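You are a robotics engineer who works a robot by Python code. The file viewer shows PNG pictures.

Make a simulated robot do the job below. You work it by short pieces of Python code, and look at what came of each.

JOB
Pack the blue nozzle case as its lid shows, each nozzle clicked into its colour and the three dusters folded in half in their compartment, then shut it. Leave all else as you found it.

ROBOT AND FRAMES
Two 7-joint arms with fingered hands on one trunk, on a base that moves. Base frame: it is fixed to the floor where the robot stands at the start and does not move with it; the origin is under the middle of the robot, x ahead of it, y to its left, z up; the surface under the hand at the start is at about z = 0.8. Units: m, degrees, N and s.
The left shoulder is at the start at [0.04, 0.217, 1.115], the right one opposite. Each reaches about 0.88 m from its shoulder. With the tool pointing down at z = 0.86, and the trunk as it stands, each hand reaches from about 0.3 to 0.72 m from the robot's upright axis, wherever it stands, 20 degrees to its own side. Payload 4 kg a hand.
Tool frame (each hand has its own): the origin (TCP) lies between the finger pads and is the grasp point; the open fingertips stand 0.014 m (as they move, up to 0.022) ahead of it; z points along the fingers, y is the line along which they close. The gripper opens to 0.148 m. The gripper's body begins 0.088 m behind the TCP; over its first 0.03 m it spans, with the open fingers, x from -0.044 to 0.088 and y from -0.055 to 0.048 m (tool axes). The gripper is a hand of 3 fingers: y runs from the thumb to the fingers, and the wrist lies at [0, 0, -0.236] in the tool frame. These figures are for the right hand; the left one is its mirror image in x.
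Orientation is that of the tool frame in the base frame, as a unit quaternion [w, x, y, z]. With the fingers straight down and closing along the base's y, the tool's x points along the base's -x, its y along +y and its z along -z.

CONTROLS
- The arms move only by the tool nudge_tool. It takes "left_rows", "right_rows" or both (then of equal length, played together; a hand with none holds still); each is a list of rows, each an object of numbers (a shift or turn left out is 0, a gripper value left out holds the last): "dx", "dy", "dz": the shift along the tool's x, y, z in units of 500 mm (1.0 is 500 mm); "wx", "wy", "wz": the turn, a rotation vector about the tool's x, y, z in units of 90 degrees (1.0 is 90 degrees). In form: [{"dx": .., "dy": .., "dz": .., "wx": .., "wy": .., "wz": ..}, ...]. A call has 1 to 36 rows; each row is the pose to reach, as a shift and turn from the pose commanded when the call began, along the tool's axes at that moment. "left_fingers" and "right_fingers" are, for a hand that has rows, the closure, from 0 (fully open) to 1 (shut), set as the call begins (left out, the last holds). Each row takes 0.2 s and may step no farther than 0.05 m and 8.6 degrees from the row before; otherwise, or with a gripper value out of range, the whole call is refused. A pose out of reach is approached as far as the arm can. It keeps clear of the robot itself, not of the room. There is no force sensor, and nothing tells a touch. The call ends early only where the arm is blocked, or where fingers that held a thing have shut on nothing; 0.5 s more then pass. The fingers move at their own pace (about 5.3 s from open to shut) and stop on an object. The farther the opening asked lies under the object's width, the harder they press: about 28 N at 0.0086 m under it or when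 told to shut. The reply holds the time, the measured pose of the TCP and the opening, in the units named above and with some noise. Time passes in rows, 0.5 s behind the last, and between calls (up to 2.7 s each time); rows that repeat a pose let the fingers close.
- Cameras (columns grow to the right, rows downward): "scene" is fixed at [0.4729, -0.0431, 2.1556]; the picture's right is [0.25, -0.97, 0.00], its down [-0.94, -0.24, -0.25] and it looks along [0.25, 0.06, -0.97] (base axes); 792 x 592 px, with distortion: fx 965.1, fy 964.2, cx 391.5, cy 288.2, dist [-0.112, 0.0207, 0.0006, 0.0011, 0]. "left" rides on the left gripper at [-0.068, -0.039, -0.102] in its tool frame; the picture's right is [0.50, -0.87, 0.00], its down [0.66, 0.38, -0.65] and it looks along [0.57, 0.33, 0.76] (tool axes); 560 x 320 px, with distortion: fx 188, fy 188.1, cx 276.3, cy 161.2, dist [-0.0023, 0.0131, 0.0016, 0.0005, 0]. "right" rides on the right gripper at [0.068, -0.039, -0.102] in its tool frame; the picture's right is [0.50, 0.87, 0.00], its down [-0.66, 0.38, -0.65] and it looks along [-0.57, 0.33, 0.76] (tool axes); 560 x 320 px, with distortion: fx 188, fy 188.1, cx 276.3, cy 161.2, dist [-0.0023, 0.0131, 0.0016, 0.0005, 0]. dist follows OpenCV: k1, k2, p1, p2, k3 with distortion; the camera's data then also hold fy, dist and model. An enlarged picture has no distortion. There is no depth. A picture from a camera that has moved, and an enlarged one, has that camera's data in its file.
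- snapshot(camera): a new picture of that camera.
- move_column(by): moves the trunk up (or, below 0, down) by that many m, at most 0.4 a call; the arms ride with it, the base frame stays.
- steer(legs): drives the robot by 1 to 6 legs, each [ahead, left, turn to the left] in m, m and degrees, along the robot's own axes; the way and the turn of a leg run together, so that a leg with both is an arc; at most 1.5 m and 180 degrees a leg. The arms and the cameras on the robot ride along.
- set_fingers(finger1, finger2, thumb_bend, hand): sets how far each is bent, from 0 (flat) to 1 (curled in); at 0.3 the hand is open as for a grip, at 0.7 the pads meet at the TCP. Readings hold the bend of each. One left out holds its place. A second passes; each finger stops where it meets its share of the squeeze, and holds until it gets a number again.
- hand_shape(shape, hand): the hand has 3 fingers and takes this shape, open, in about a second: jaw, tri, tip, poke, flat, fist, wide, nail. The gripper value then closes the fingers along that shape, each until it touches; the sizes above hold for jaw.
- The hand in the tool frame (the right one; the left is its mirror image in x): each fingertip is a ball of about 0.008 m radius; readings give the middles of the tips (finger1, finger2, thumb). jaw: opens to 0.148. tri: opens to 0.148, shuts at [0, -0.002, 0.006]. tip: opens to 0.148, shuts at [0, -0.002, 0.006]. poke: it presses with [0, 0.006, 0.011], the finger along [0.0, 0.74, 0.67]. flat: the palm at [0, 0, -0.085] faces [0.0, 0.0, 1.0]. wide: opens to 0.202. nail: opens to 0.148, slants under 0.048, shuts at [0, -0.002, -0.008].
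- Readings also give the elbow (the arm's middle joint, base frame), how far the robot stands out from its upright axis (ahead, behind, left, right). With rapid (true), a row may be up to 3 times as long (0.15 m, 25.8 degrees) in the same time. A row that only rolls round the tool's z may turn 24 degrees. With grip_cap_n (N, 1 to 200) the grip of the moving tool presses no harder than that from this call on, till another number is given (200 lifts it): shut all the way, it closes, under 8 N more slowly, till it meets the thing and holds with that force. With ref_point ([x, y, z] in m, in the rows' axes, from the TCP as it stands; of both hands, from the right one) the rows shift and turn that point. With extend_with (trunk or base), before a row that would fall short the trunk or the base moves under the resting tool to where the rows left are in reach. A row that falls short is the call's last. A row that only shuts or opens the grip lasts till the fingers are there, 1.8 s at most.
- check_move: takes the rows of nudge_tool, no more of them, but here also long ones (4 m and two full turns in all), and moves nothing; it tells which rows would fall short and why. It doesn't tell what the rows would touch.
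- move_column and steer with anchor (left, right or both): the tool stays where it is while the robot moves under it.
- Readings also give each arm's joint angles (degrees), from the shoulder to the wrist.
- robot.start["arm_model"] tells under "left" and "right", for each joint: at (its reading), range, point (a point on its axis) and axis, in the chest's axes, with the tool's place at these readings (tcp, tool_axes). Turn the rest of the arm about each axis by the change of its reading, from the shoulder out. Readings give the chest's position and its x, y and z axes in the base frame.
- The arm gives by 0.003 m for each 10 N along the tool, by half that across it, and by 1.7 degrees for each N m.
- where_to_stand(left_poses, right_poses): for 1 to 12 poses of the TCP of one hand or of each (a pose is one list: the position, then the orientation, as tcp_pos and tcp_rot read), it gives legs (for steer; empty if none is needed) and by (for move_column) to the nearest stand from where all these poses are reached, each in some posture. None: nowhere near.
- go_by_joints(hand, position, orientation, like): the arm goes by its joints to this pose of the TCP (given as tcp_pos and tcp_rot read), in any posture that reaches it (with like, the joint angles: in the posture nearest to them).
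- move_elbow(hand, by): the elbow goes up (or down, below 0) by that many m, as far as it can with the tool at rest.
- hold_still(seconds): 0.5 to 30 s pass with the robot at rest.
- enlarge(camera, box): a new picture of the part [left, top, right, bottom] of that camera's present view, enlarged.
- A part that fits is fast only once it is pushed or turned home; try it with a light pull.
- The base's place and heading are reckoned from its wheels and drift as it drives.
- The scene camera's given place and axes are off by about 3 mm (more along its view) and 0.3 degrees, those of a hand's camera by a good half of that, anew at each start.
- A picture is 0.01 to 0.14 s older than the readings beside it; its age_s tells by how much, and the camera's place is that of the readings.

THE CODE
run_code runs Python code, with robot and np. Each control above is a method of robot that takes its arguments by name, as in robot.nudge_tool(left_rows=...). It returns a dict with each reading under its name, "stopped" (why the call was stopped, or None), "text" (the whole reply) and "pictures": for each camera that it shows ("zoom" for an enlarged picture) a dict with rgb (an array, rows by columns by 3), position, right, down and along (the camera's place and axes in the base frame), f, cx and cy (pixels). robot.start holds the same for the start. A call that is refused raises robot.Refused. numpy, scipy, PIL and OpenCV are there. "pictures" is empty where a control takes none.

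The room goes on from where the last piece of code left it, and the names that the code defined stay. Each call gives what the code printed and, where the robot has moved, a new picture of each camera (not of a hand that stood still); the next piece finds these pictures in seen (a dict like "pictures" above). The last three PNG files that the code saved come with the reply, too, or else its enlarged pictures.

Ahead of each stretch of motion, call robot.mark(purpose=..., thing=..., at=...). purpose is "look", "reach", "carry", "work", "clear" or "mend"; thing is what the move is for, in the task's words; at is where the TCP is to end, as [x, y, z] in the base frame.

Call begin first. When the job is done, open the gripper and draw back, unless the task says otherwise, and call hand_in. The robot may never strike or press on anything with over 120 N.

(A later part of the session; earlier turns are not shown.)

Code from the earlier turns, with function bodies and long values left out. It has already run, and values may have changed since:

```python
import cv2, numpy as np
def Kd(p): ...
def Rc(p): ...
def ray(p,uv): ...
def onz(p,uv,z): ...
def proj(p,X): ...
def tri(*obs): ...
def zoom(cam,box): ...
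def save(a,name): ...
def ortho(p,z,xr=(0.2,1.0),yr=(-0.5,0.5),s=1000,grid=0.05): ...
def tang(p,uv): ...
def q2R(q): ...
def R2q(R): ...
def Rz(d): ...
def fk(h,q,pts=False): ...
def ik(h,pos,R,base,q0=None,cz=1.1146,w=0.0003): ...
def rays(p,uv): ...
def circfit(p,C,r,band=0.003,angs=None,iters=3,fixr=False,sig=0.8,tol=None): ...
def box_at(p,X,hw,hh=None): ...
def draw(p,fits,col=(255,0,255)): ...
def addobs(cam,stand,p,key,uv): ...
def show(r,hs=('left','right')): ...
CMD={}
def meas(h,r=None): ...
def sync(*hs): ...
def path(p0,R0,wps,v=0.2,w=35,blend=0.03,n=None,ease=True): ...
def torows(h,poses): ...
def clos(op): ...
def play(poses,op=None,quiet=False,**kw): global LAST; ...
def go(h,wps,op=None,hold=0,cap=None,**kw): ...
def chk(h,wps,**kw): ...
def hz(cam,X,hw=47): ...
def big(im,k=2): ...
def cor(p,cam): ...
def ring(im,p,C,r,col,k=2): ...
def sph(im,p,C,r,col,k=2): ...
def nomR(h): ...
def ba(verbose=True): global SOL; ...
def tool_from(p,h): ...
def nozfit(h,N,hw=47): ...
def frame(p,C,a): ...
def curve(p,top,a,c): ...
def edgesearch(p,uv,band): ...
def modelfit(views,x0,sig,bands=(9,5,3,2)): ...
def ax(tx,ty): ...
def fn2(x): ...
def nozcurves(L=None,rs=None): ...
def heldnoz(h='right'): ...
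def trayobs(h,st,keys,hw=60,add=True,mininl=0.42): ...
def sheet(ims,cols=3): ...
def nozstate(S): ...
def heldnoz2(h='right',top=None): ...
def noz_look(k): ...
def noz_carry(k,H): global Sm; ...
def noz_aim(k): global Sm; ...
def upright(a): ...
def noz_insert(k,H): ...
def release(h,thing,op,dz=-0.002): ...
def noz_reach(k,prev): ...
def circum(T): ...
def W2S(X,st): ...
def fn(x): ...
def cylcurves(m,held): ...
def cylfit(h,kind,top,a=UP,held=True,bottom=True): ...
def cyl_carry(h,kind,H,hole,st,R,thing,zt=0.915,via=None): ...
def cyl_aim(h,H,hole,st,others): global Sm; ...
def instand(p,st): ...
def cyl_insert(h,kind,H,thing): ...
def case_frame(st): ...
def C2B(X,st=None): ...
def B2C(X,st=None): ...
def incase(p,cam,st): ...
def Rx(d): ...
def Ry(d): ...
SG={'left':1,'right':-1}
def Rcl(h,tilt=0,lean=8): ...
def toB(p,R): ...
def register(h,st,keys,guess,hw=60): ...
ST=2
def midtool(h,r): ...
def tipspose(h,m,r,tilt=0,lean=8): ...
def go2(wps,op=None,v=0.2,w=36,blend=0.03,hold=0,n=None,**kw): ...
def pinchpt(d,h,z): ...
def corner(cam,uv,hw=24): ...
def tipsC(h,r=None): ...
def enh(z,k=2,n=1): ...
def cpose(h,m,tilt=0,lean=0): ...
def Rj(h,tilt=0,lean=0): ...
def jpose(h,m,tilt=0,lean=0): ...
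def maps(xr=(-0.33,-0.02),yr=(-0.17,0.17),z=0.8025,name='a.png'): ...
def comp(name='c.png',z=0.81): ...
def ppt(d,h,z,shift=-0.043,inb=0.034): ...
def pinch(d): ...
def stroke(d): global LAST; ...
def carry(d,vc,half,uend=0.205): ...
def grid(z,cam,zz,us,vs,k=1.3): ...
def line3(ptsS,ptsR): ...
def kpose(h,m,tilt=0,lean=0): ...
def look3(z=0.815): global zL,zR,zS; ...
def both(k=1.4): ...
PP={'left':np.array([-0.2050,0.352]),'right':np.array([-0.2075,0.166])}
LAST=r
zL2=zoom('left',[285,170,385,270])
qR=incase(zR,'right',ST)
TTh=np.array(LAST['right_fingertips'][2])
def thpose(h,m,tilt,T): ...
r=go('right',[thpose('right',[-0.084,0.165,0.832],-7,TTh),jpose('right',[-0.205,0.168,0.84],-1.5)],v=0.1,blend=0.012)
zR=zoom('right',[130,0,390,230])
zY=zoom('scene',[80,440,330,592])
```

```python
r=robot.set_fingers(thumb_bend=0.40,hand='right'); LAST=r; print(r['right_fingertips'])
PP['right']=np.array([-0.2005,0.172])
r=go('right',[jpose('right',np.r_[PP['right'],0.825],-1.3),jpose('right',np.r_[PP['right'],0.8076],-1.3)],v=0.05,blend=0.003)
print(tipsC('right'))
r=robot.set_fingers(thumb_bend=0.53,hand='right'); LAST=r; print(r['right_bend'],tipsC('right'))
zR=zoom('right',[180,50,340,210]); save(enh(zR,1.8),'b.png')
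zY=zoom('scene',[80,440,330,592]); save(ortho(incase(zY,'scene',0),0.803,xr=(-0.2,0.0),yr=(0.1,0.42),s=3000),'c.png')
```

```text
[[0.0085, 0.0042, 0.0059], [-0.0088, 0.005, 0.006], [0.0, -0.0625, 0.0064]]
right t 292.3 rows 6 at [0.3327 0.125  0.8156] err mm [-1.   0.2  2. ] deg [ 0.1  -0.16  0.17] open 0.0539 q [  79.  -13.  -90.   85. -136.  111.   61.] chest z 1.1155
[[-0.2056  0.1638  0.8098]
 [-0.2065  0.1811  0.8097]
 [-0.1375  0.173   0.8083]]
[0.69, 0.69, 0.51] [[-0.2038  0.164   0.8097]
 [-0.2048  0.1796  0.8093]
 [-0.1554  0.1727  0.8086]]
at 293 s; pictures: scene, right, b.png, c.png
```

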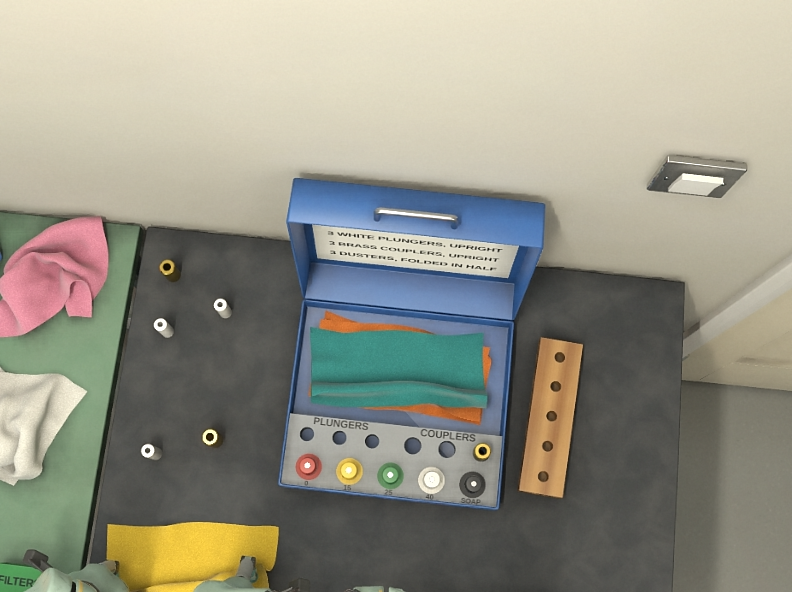

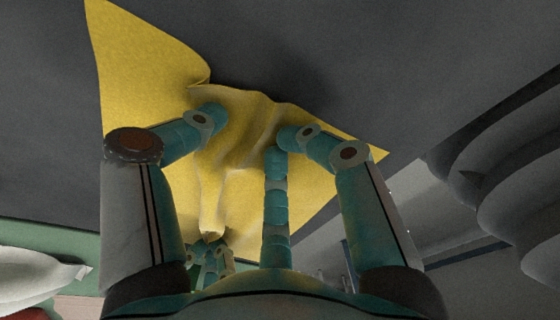

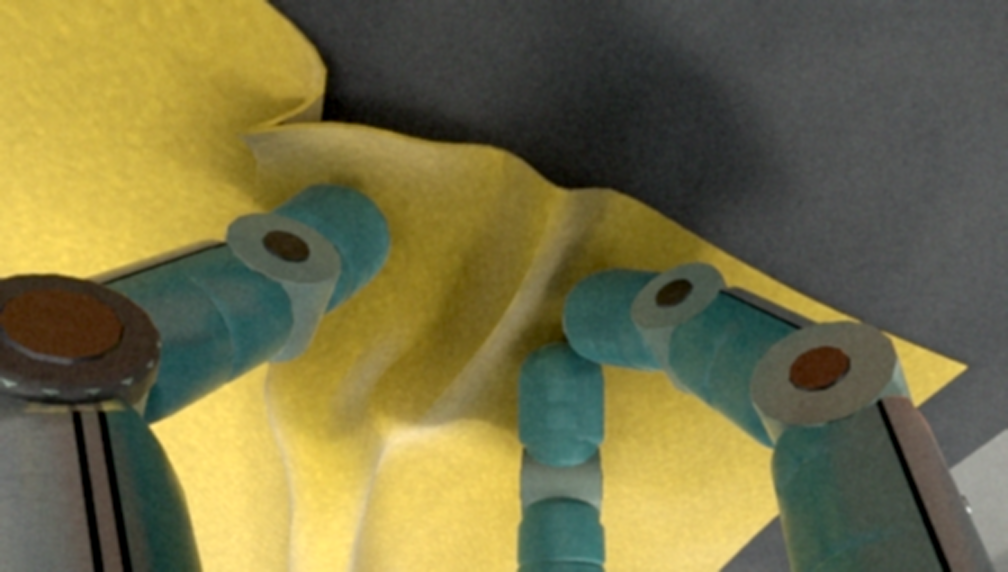

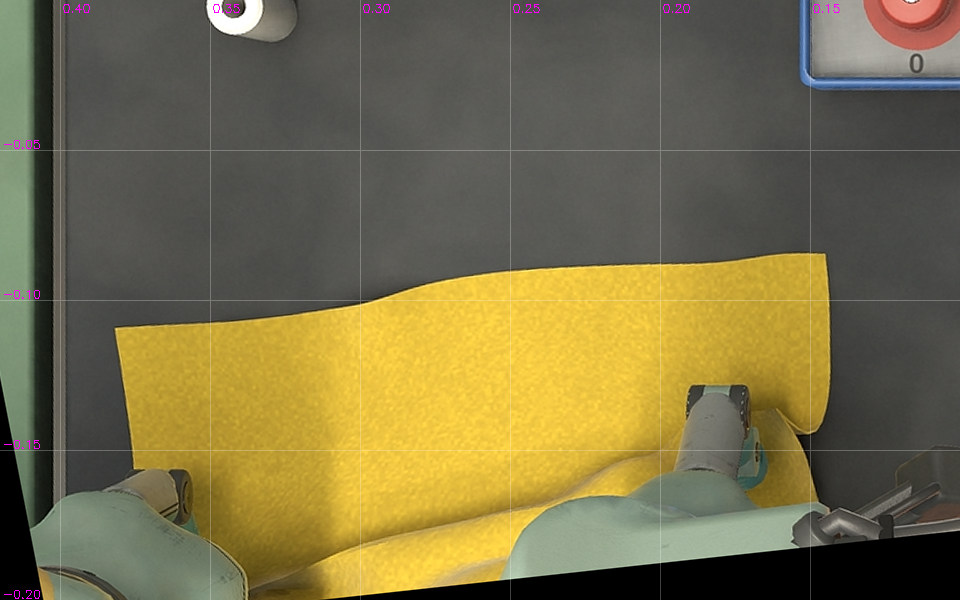

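```python
r=play({'right':[jpose('right',np.r_[PP['right'],0.8078],-0.7)]},quiet=True)
r=robot.set_fingers(thumb_bend=0.63,hand='right'); LAST=r; print(r['right_bend'],tipsC('right'))
zR=zoom('right',[200,70,340,210]); save(enh(zR,1.8),'b.png')
zL2=zoom('left',[295,195,375,275]); save(enh(zL2,1.5),'c.png')
```

```text
[0.69, 0.69, 0.62] [[-0.2036  0.1641  0.8108]
 [-0.2027  0.1811  0.8113]
 [-0.1741  0.1722  0.8095]]
at 295 s; pictures: scene, right, b.png, c.png
```

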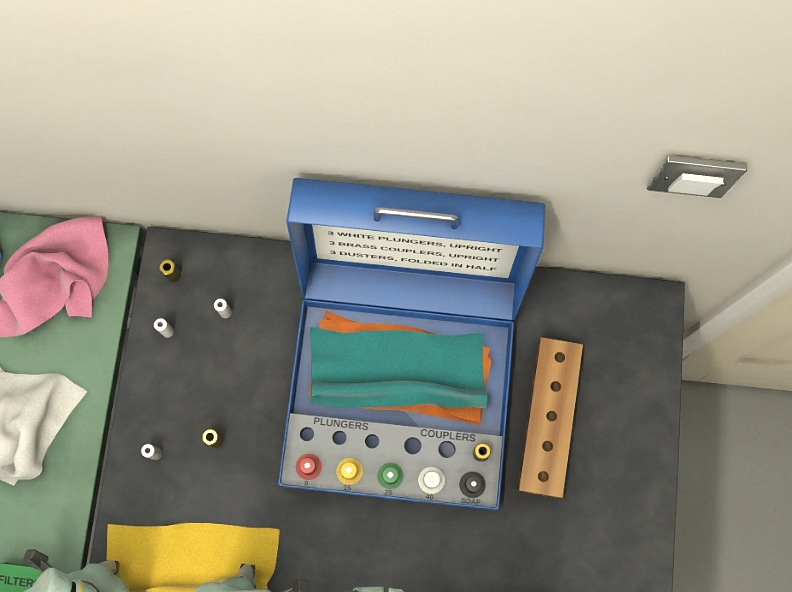

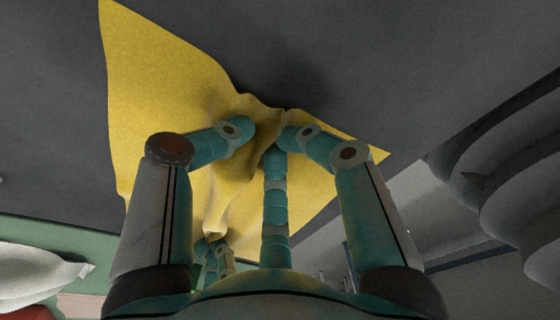

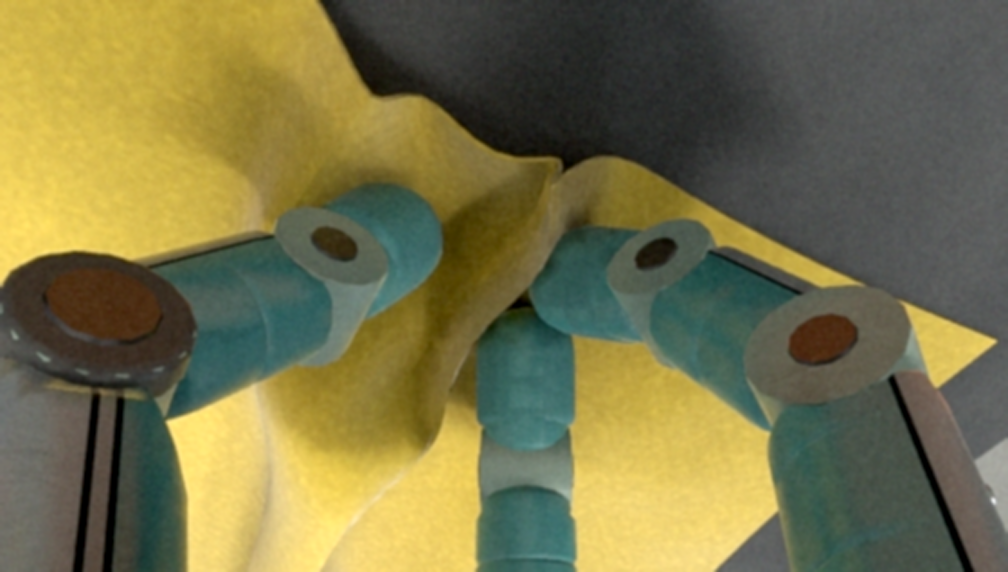

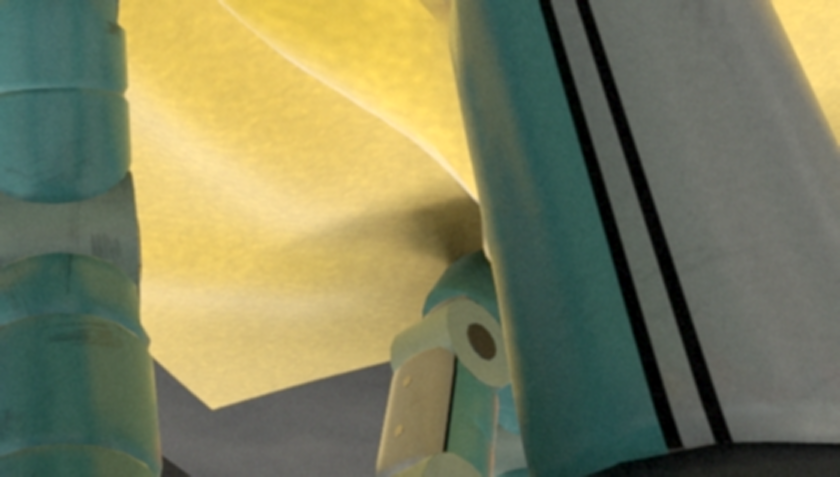

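```python
r=play({'right':[jpose('right',np.r_[PP['right'],0.8085],-0.3)]},quiet=True)
r=robot.set_fingers(thumb_bend=0.685,hand='right'); LAST=r; print(r['right_bend'],r['right_opening'],tipsC('right'))
zR=zoom('right',[225,90,325,190]); save(enh(zR,1.8),'b.png')
zL2=zoom('left',[295,195,375,275]); save(enh(zL2,1.5),'c.png')
```

```text
[0.69, 0.69, 0.68] 0.007 [[-0.2044  0.1639  0.8112]
 [-0.2044  0.1796  0.8101]
 [-0.1841  0.1726  0.8094]]
at 296 s; pictures: scene, right, b.png, c.png
```

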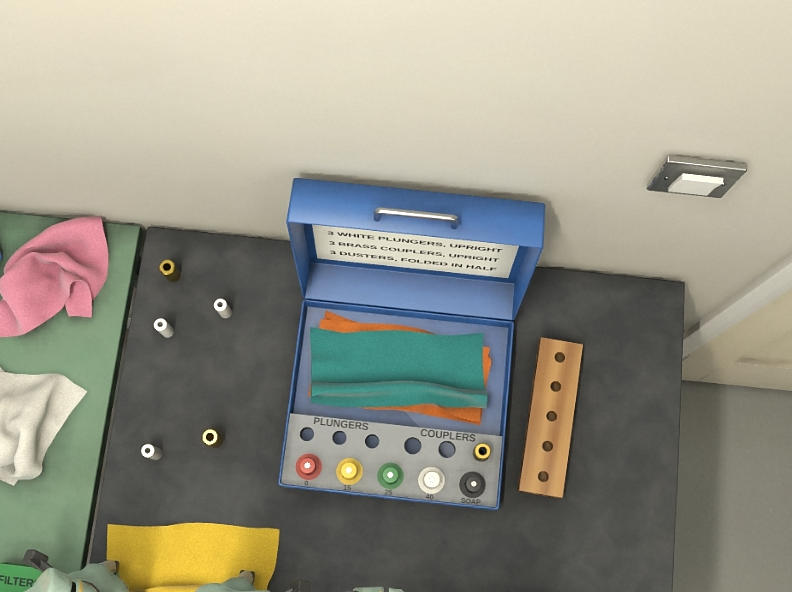

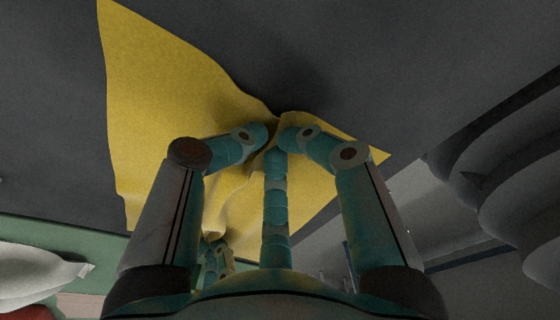

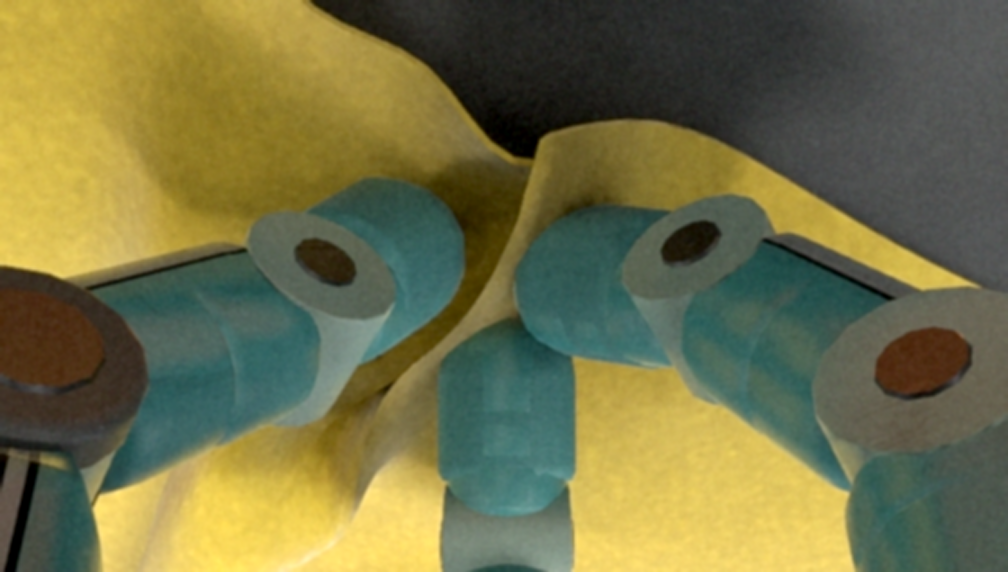

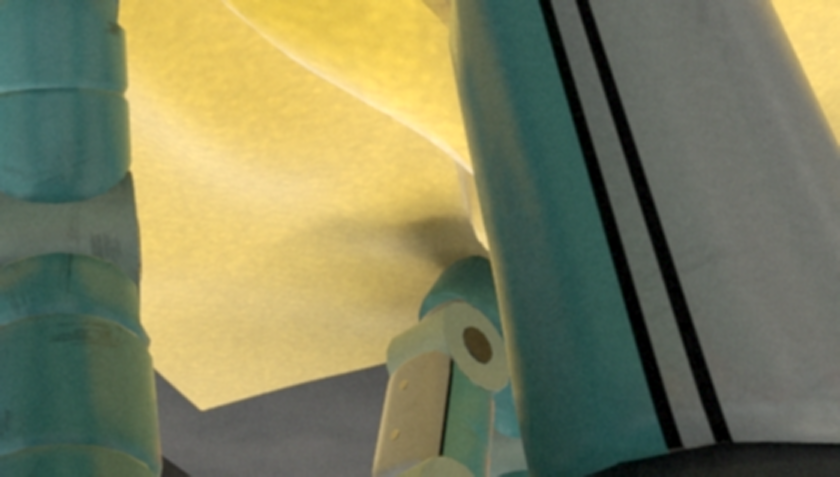

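```python
r=robot.set_fingers(thumb_bend=0.76,hand='right'); LAST=r; print(r['right_bend'],r['right_opening'],r['right_fingertips'])
zR=zoom('right',[225,90,325,190]); save(enh(zR,1.8),'b.png')
if r['right_opening']>0.0006:
    robot.mark(purpose='carry',thing='yellow duster',at=jpose('right',[0.1,-0.09,0.84],12)[0].tolist())
    r=go2({'left':[jpose('left',[-0.204,0.352,0.855],0.5)],'right':[jpose('right',[-0.2005,0.172,0.855],0.5)]},v=0.06)
    for h in SG: print(r[h+'_bend'],r[h+'_opening'])
    zL,zR=both()
```

```text
[0.69, 0.69, 0.69] 0.0016 [[0.0079, 0.0059, 0.0055], [-0.0077, 0.0079, 0.006], [0.0, -0.0075, 0.0046]]
left t 298.9 rows 6 at [0.3044 0.3027 0.8606] err mm [-0.6  0.2 -0.4] deg [0.19 0.27 0.01] open 0.0013 q [  88.   73.  -91.  126. -127.  106.   19.] chest z 1.1154
right t 298.9 rows 6 at [0.3321 0.1248 0.8608] err mm [-1.4  0.  -0.2] deg [-0.19 -0.16  0.01] open 0.0007 q [  85.  -13.  -88.   87. -134.  114.   62.] chest z 1.1154
[0.68, 0.67, 0.7] 0.0013
[0.68, 0.67, 0.71] 0.0007
at 299 s; pictures: scene, right, left, b.png, a.png
```

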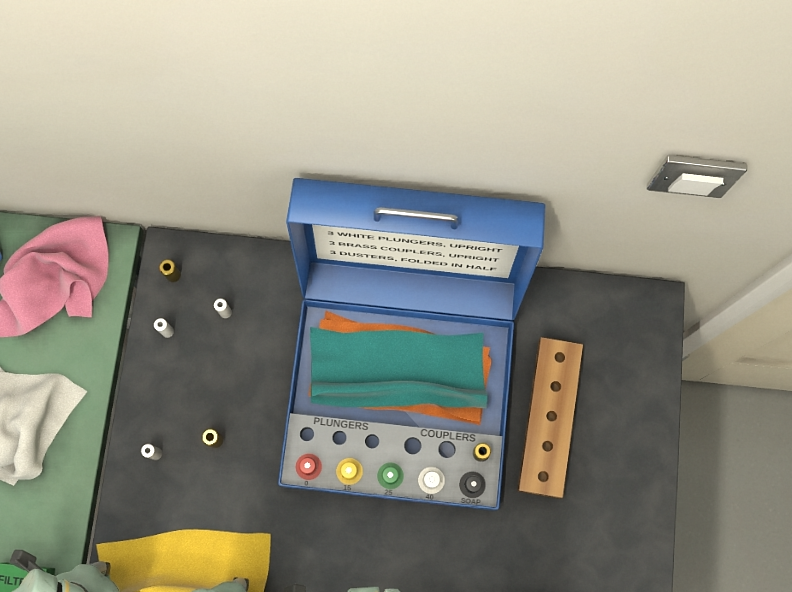

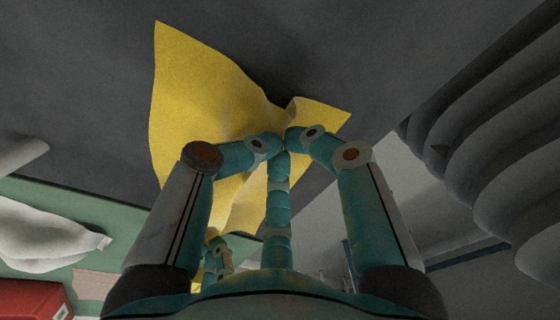

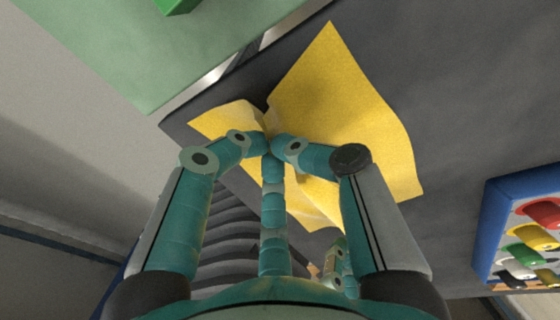

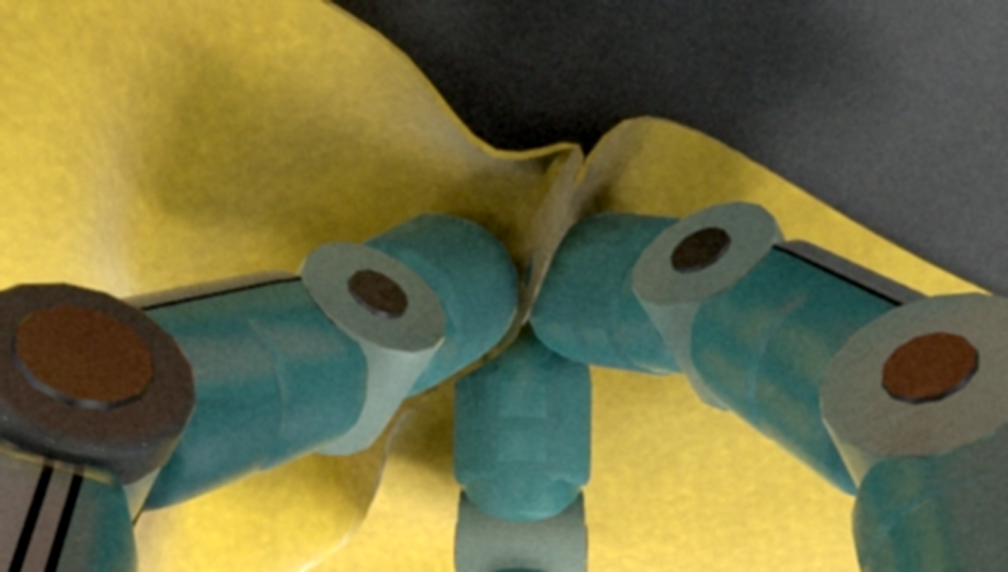

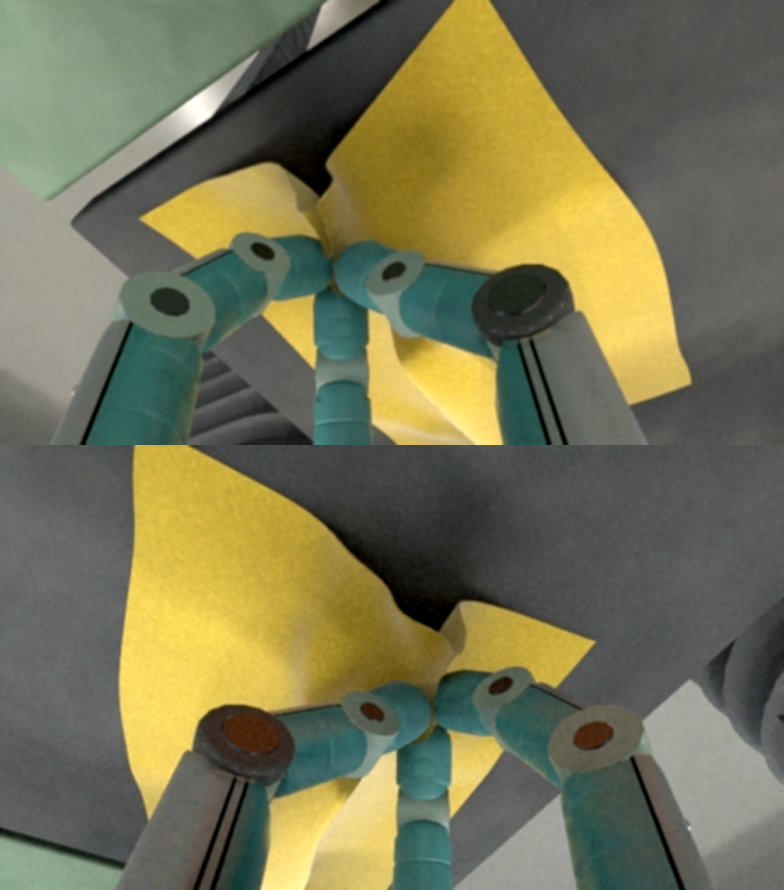

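```python
vc=0.262; half=0.091
W={h:[jpose(h,[-0.2,vc+SG[h]*half,0.94],2),jpose(h,[-0.15,vc*0.85+SG[h]*half,1.0],7),jpose(h,[0.08,vc*0.1+SG[h]*half,1.005],24),jpose(h,[0.165,SG[h]*half,0.995],31)] for h in SG}
n=max(len(path(*CMD[h],W[h],v=0.15)) for h in SG)
t=robot.check_move(**{h+'_rows':torows(h,path(*CMD[h],W[h],v=0.15,n=n)) for h in SG})['text']; print(n,t[:200])
if 'every row' in t:
    r=go2(W,v=0.15)
    for h in SG: print(h,r[h+'_bend'],r[h+'_opening'],tipsC(h).mean(0))
    zL=zoom('left',[150,40,350,200]); zR=zoom('right',[210,40,410,200]); zS=zoom('scene',[290,255,530,395])
    save(np.vstack([enh(zL,1.6),enh(zR,1.6)]),'a.png'); save(big(zS['rgb'],1.4),'b.png')
```

```text
21 every row is in reach
left fingertips at the last pose, as now bent (base frame): [[0.698, 0.103, 0.99], [0.702, 0.085, 0.99], [0.709, 0.096, 1.001]]
right fingertips at the last pose, as now bent (ba
left t 304.1 rows 21 at [0.7039 0.0948 1.0005] err mm [ 0.2 -0.3  0.4] deg [ 0.29 -0.07  0.06] open 0.0013 q [  97.   13.  -85.   59. -138.   92.   19.] chest z 1.1153
right t 304.1 rows 21 at [ 0.7287 -0.0849  1.    ] err mm [-0.4  0.2 -0.1] deg [ 0.01 -0.34  0.23] open 0.0006 q [  98.   13.  -87.   59. -136.   91.   21.] chest z 1.1153
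left [0.68, 0.67, 0.7] 0.0013 [0.1618 0.0901 0.9937]
right [0.68, 0.67, 0.71] 0.0006 [ 0.1612 -0.0902  0.9925]
at 304 s; pictures: scene, right, left, a.png, b.png
```

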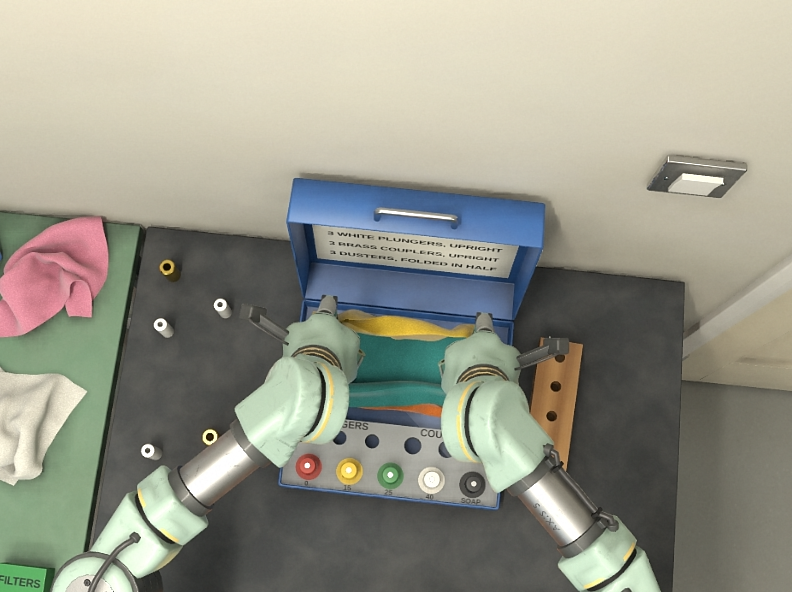

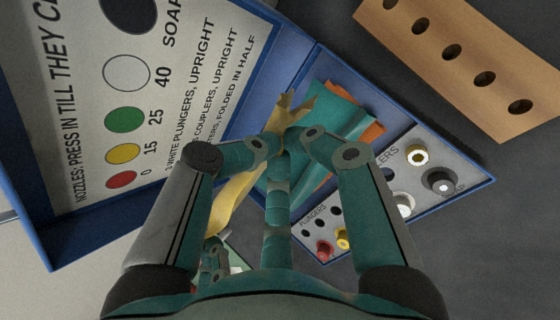

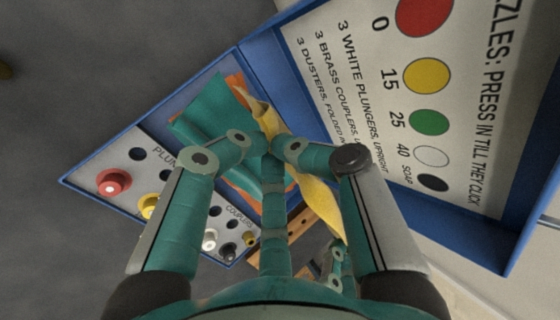

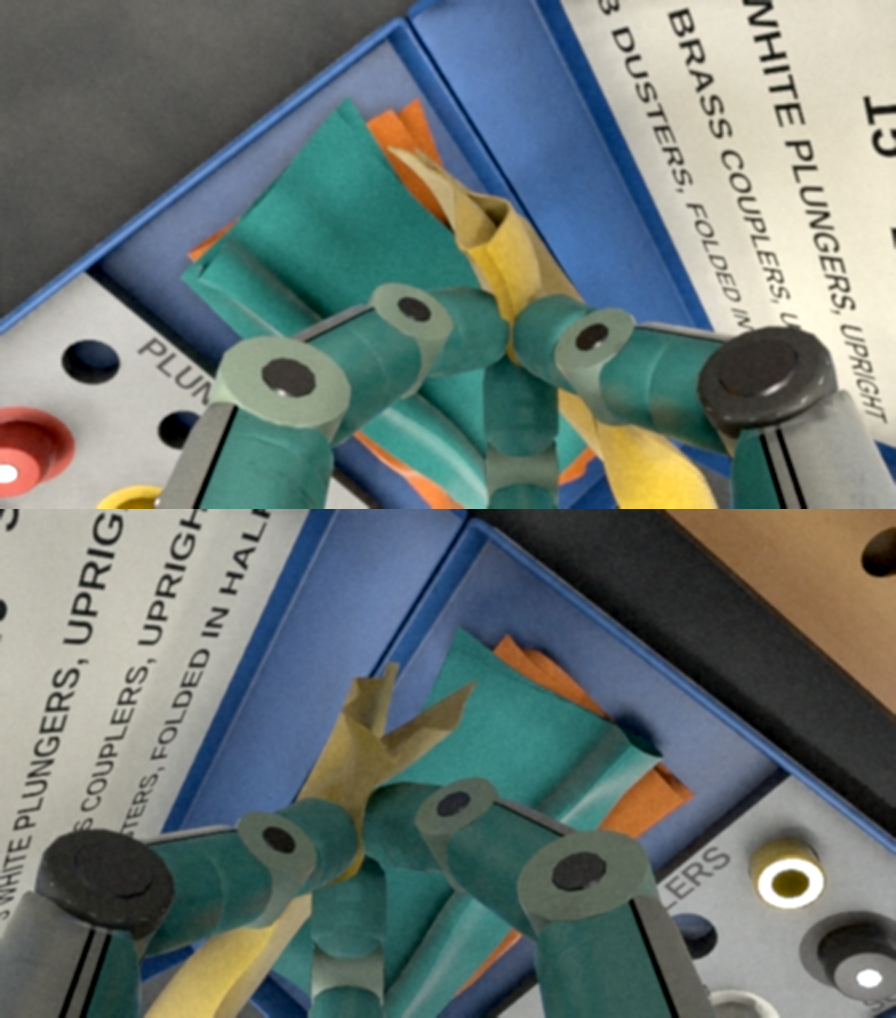

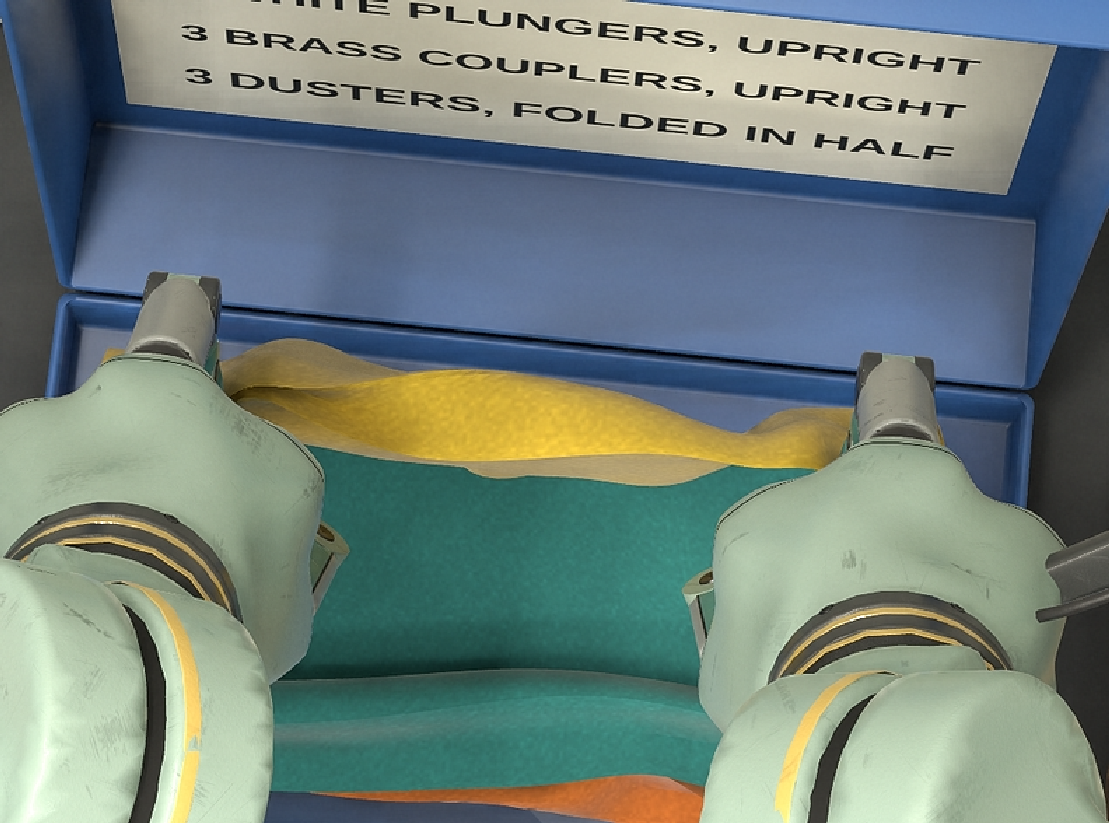

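```python
zL=zoom('left',[215,70,295,140]); zR=zoom('right',[260,75,340,145]); qL=incase(zL,'left',ST); qR=incase(zR,'right',ST)
save(np.vstack([enh(zL,1.5),enh(zR,1.5)]),'a.png')
print(qL['position'],qR['position'])
zL0=incase(zoom('left',[150,40,350,200]),'left',ST); zR0=incase(zoom('right',[210,40,410,200]),'right',ST)
for nm,q,p in [('L near',zL0,(388,148)),('L far',zL0,(418,150)),('R near',zR0,(475,683-509)),('R far',zR0,(398,663-509)),('R far2',zR0,(356,678-509))]:
    print(nm,[onz(q,np.array(p)/1.6,z)[:2].round(3).tolist() for z in (0.91,0.89,0.87,0.85)])
```

```text
[0.143  0.1597 1.1091] [ 0.1414 -0.1607  1.1088]
L near [[0.18, 0.126], [0.184, 0.123], [0.187, 0.119], [0.191, 0.116]]
L far [[0.187, 0.12], [0.192, 0.116], [0.196, 0.112], [0.201, 0.108]]
R near [[0.176, -0.117], [0.18, -0.113], [0.183, -0.109], [0.187, -0.104]]
R far [[0.201, -0.107], [0.207, -0.102], [0.213, -0.096], [0.219, -0.091]]
R far2 [[0.211, -0.094], [0.218, -0.087], [0.225, -0.081], [0.232, -0.074]]
at 304 s; pictures: a.png
```

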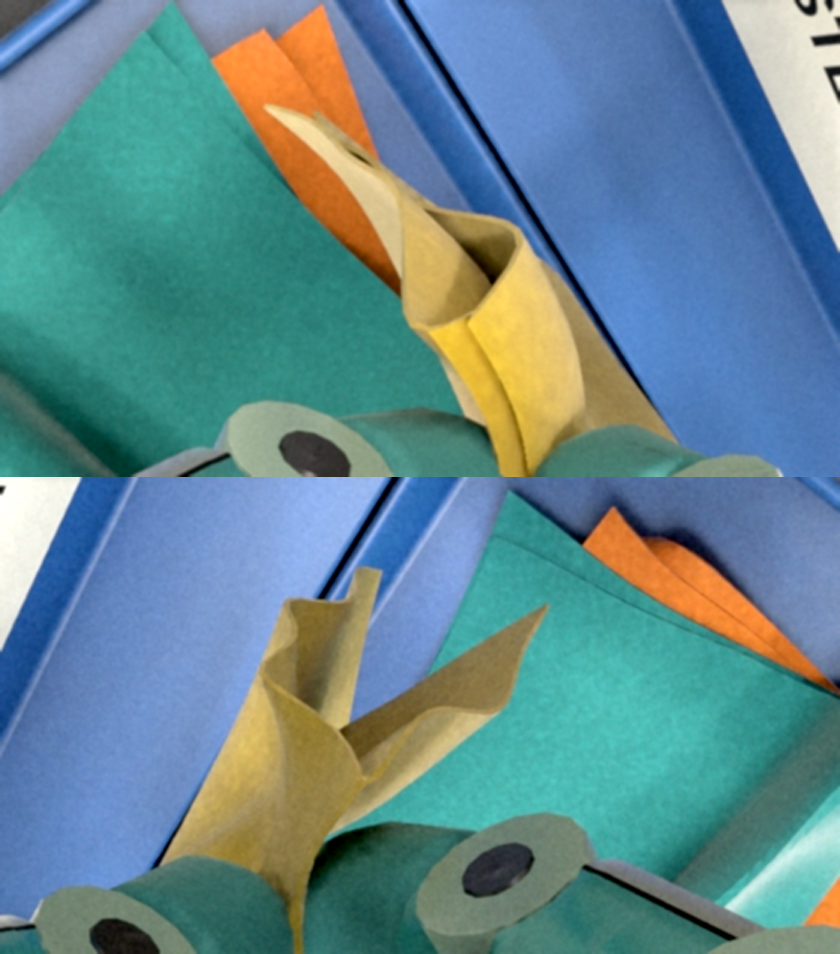

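```python
LP={'left':[(0.188,0.96,33),(0.19,0.937,32),(0.171,0.919,29),(0.146,0.896,25)],'right':[(0.19,0.96,33),(0.183,0.937,32),(0.169,0.917,29),(0.145,0.894,25)]}
W={h:[jpose(h,[u,SG[h]*half,z],t) for u,z,t in LP[h]] for h in SG}
n=max(len(path(*CMD[h],W[h],v=0.07,blend=0.01)) for h in SG)
t=robot.check_move(**{h+'_rows':torows(h,path(*CMD[h],W[h],v=0.07,n=n,blend=0.01)) for h in SG})['text']; print(n,t[:200])
if 'every row' in t:
    r=go2(W,v=0.07,blend=0.01)
    for h in SG: print(h,r[h+'_bend'],r[h+'_opening'],tipsC(h).mean(0))
    look3(0.812)
```

```text
11 every row is in reach
left fingertips at the last pose, as now bent (base frame): [[0.679, 0.1, 0.892], [0.683, 0.082, 0.892], [0.691, 0.094, 0.901]]
right fingertips at the last pose, as now bent (ba
left t 307.1 rows 11 at [0.6858 0.093  0.902 ] err mm [0.3 0.5 0.6] deg [-0.22 -0.15  0.16] open 0.0013 q [  89.   14.  -86.   60. -138.   90.   22.] chest z 1.1138
right t 307.1 rows 11 at [ 0.7093 -0.0871  0.8991] err mm [-0.5  0.7 -0.3] deg [-0.22 -0.15  0.16] open 0.0006 q [  89.   13.  -87.   60. -138.   89.   23.] chest z 1.1138
left [0.68, 0.67, 0.7] 0.0013 [0.1429 0.0907 0.8953]
right [0.68, 0.67, 0.71] 0.0006 [ 0.1409 -0.0897  0.8917]
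at 307 s; pictures: scene, right, left, b.png, a.png, c.png
```

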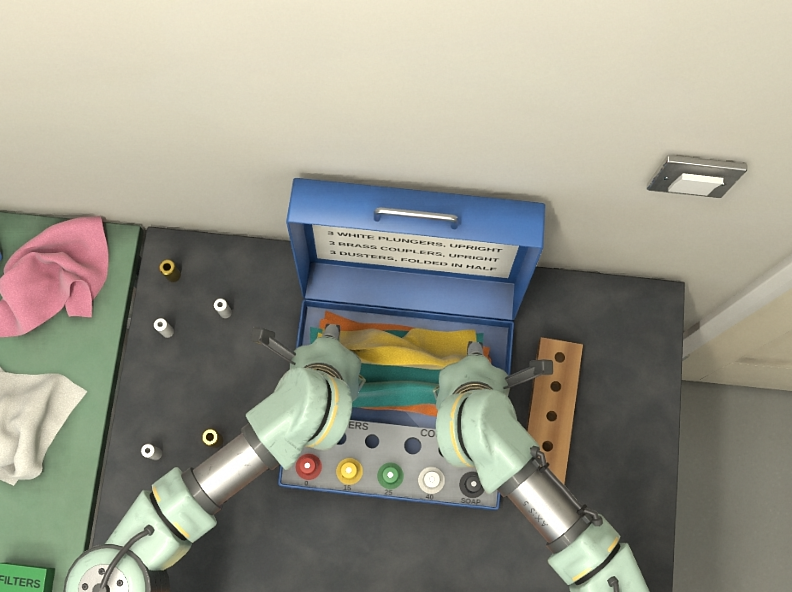

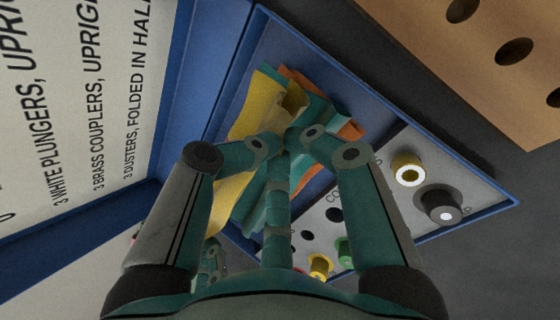

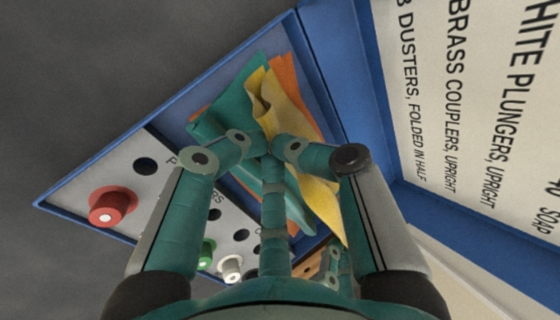

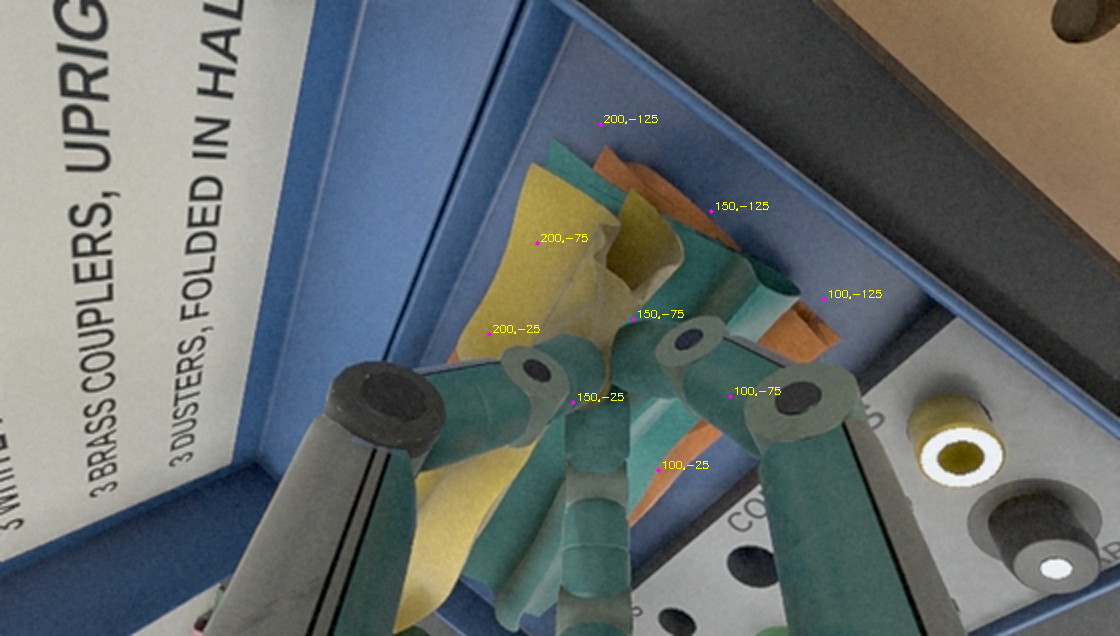

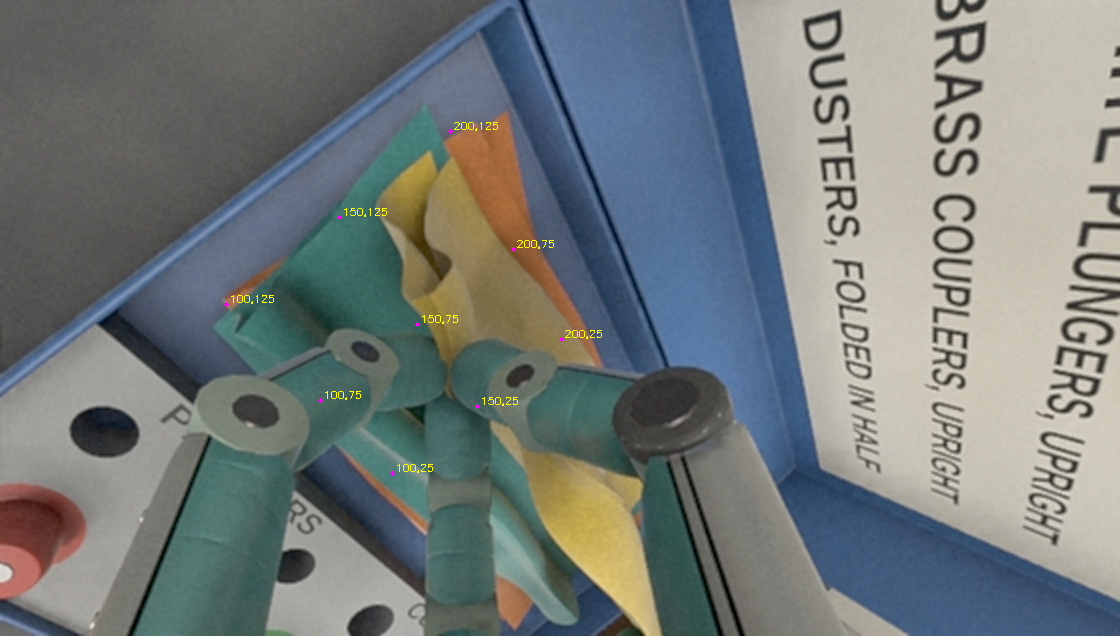

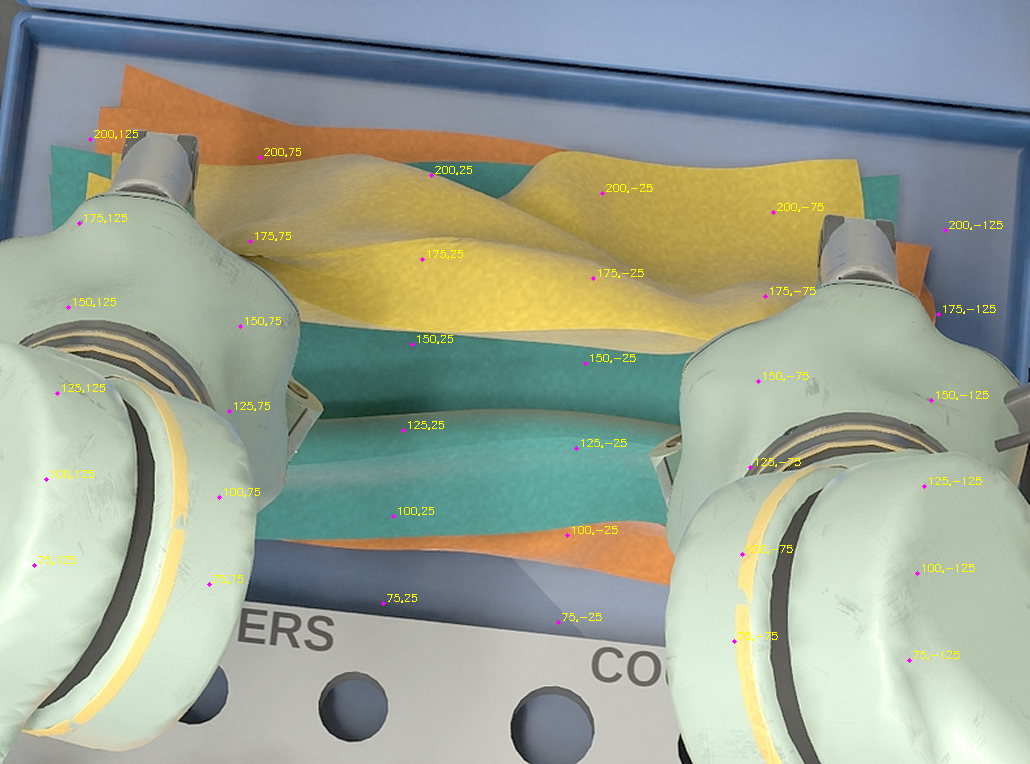

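```python
half=0.095
W={h:[jpose(h,[0.128,SG[h]*half,0.897],22),jpose(h,[0.112,SG[h]*half,0.888],19)] for h in SG}
r=go2(W,v=0.05,blend=0.01)
for h in SG: print(h,r[h+'_bend'],r[h+'_opening'],tipsC(h).mean(0))
look3(0.812)
```

```text
left t 308.9 rows 6 at [0.6522 0.0921 0.8936] err mm [ 0.4  0.3 -0.1] deg [ 0.04 -0.02  0.13] open 0.0013 q [  89.   16.  -87.   65. -135.   95.   21.] chest z 1.1138
right t 308.9 rows 6 at [ 0.6774 -0.0953  0.8936] err mm [-0.9  1.  -0.1] deg [0.24 0.25 0.25] open 0.0007 q [  90.   15.  -88.   64. -134.   95.   22.] chest z 1.1138
left [0.68, 0.67, 0.7] 0.0013 [0.1083 0.0942 0.8867]
right [0.67, 0.67, 0.71] 0.0007 [ 0.1072 -0.0933  0.8868]
at 309 s; pictures: scene, right, left, b.png, a.png, c.png
```

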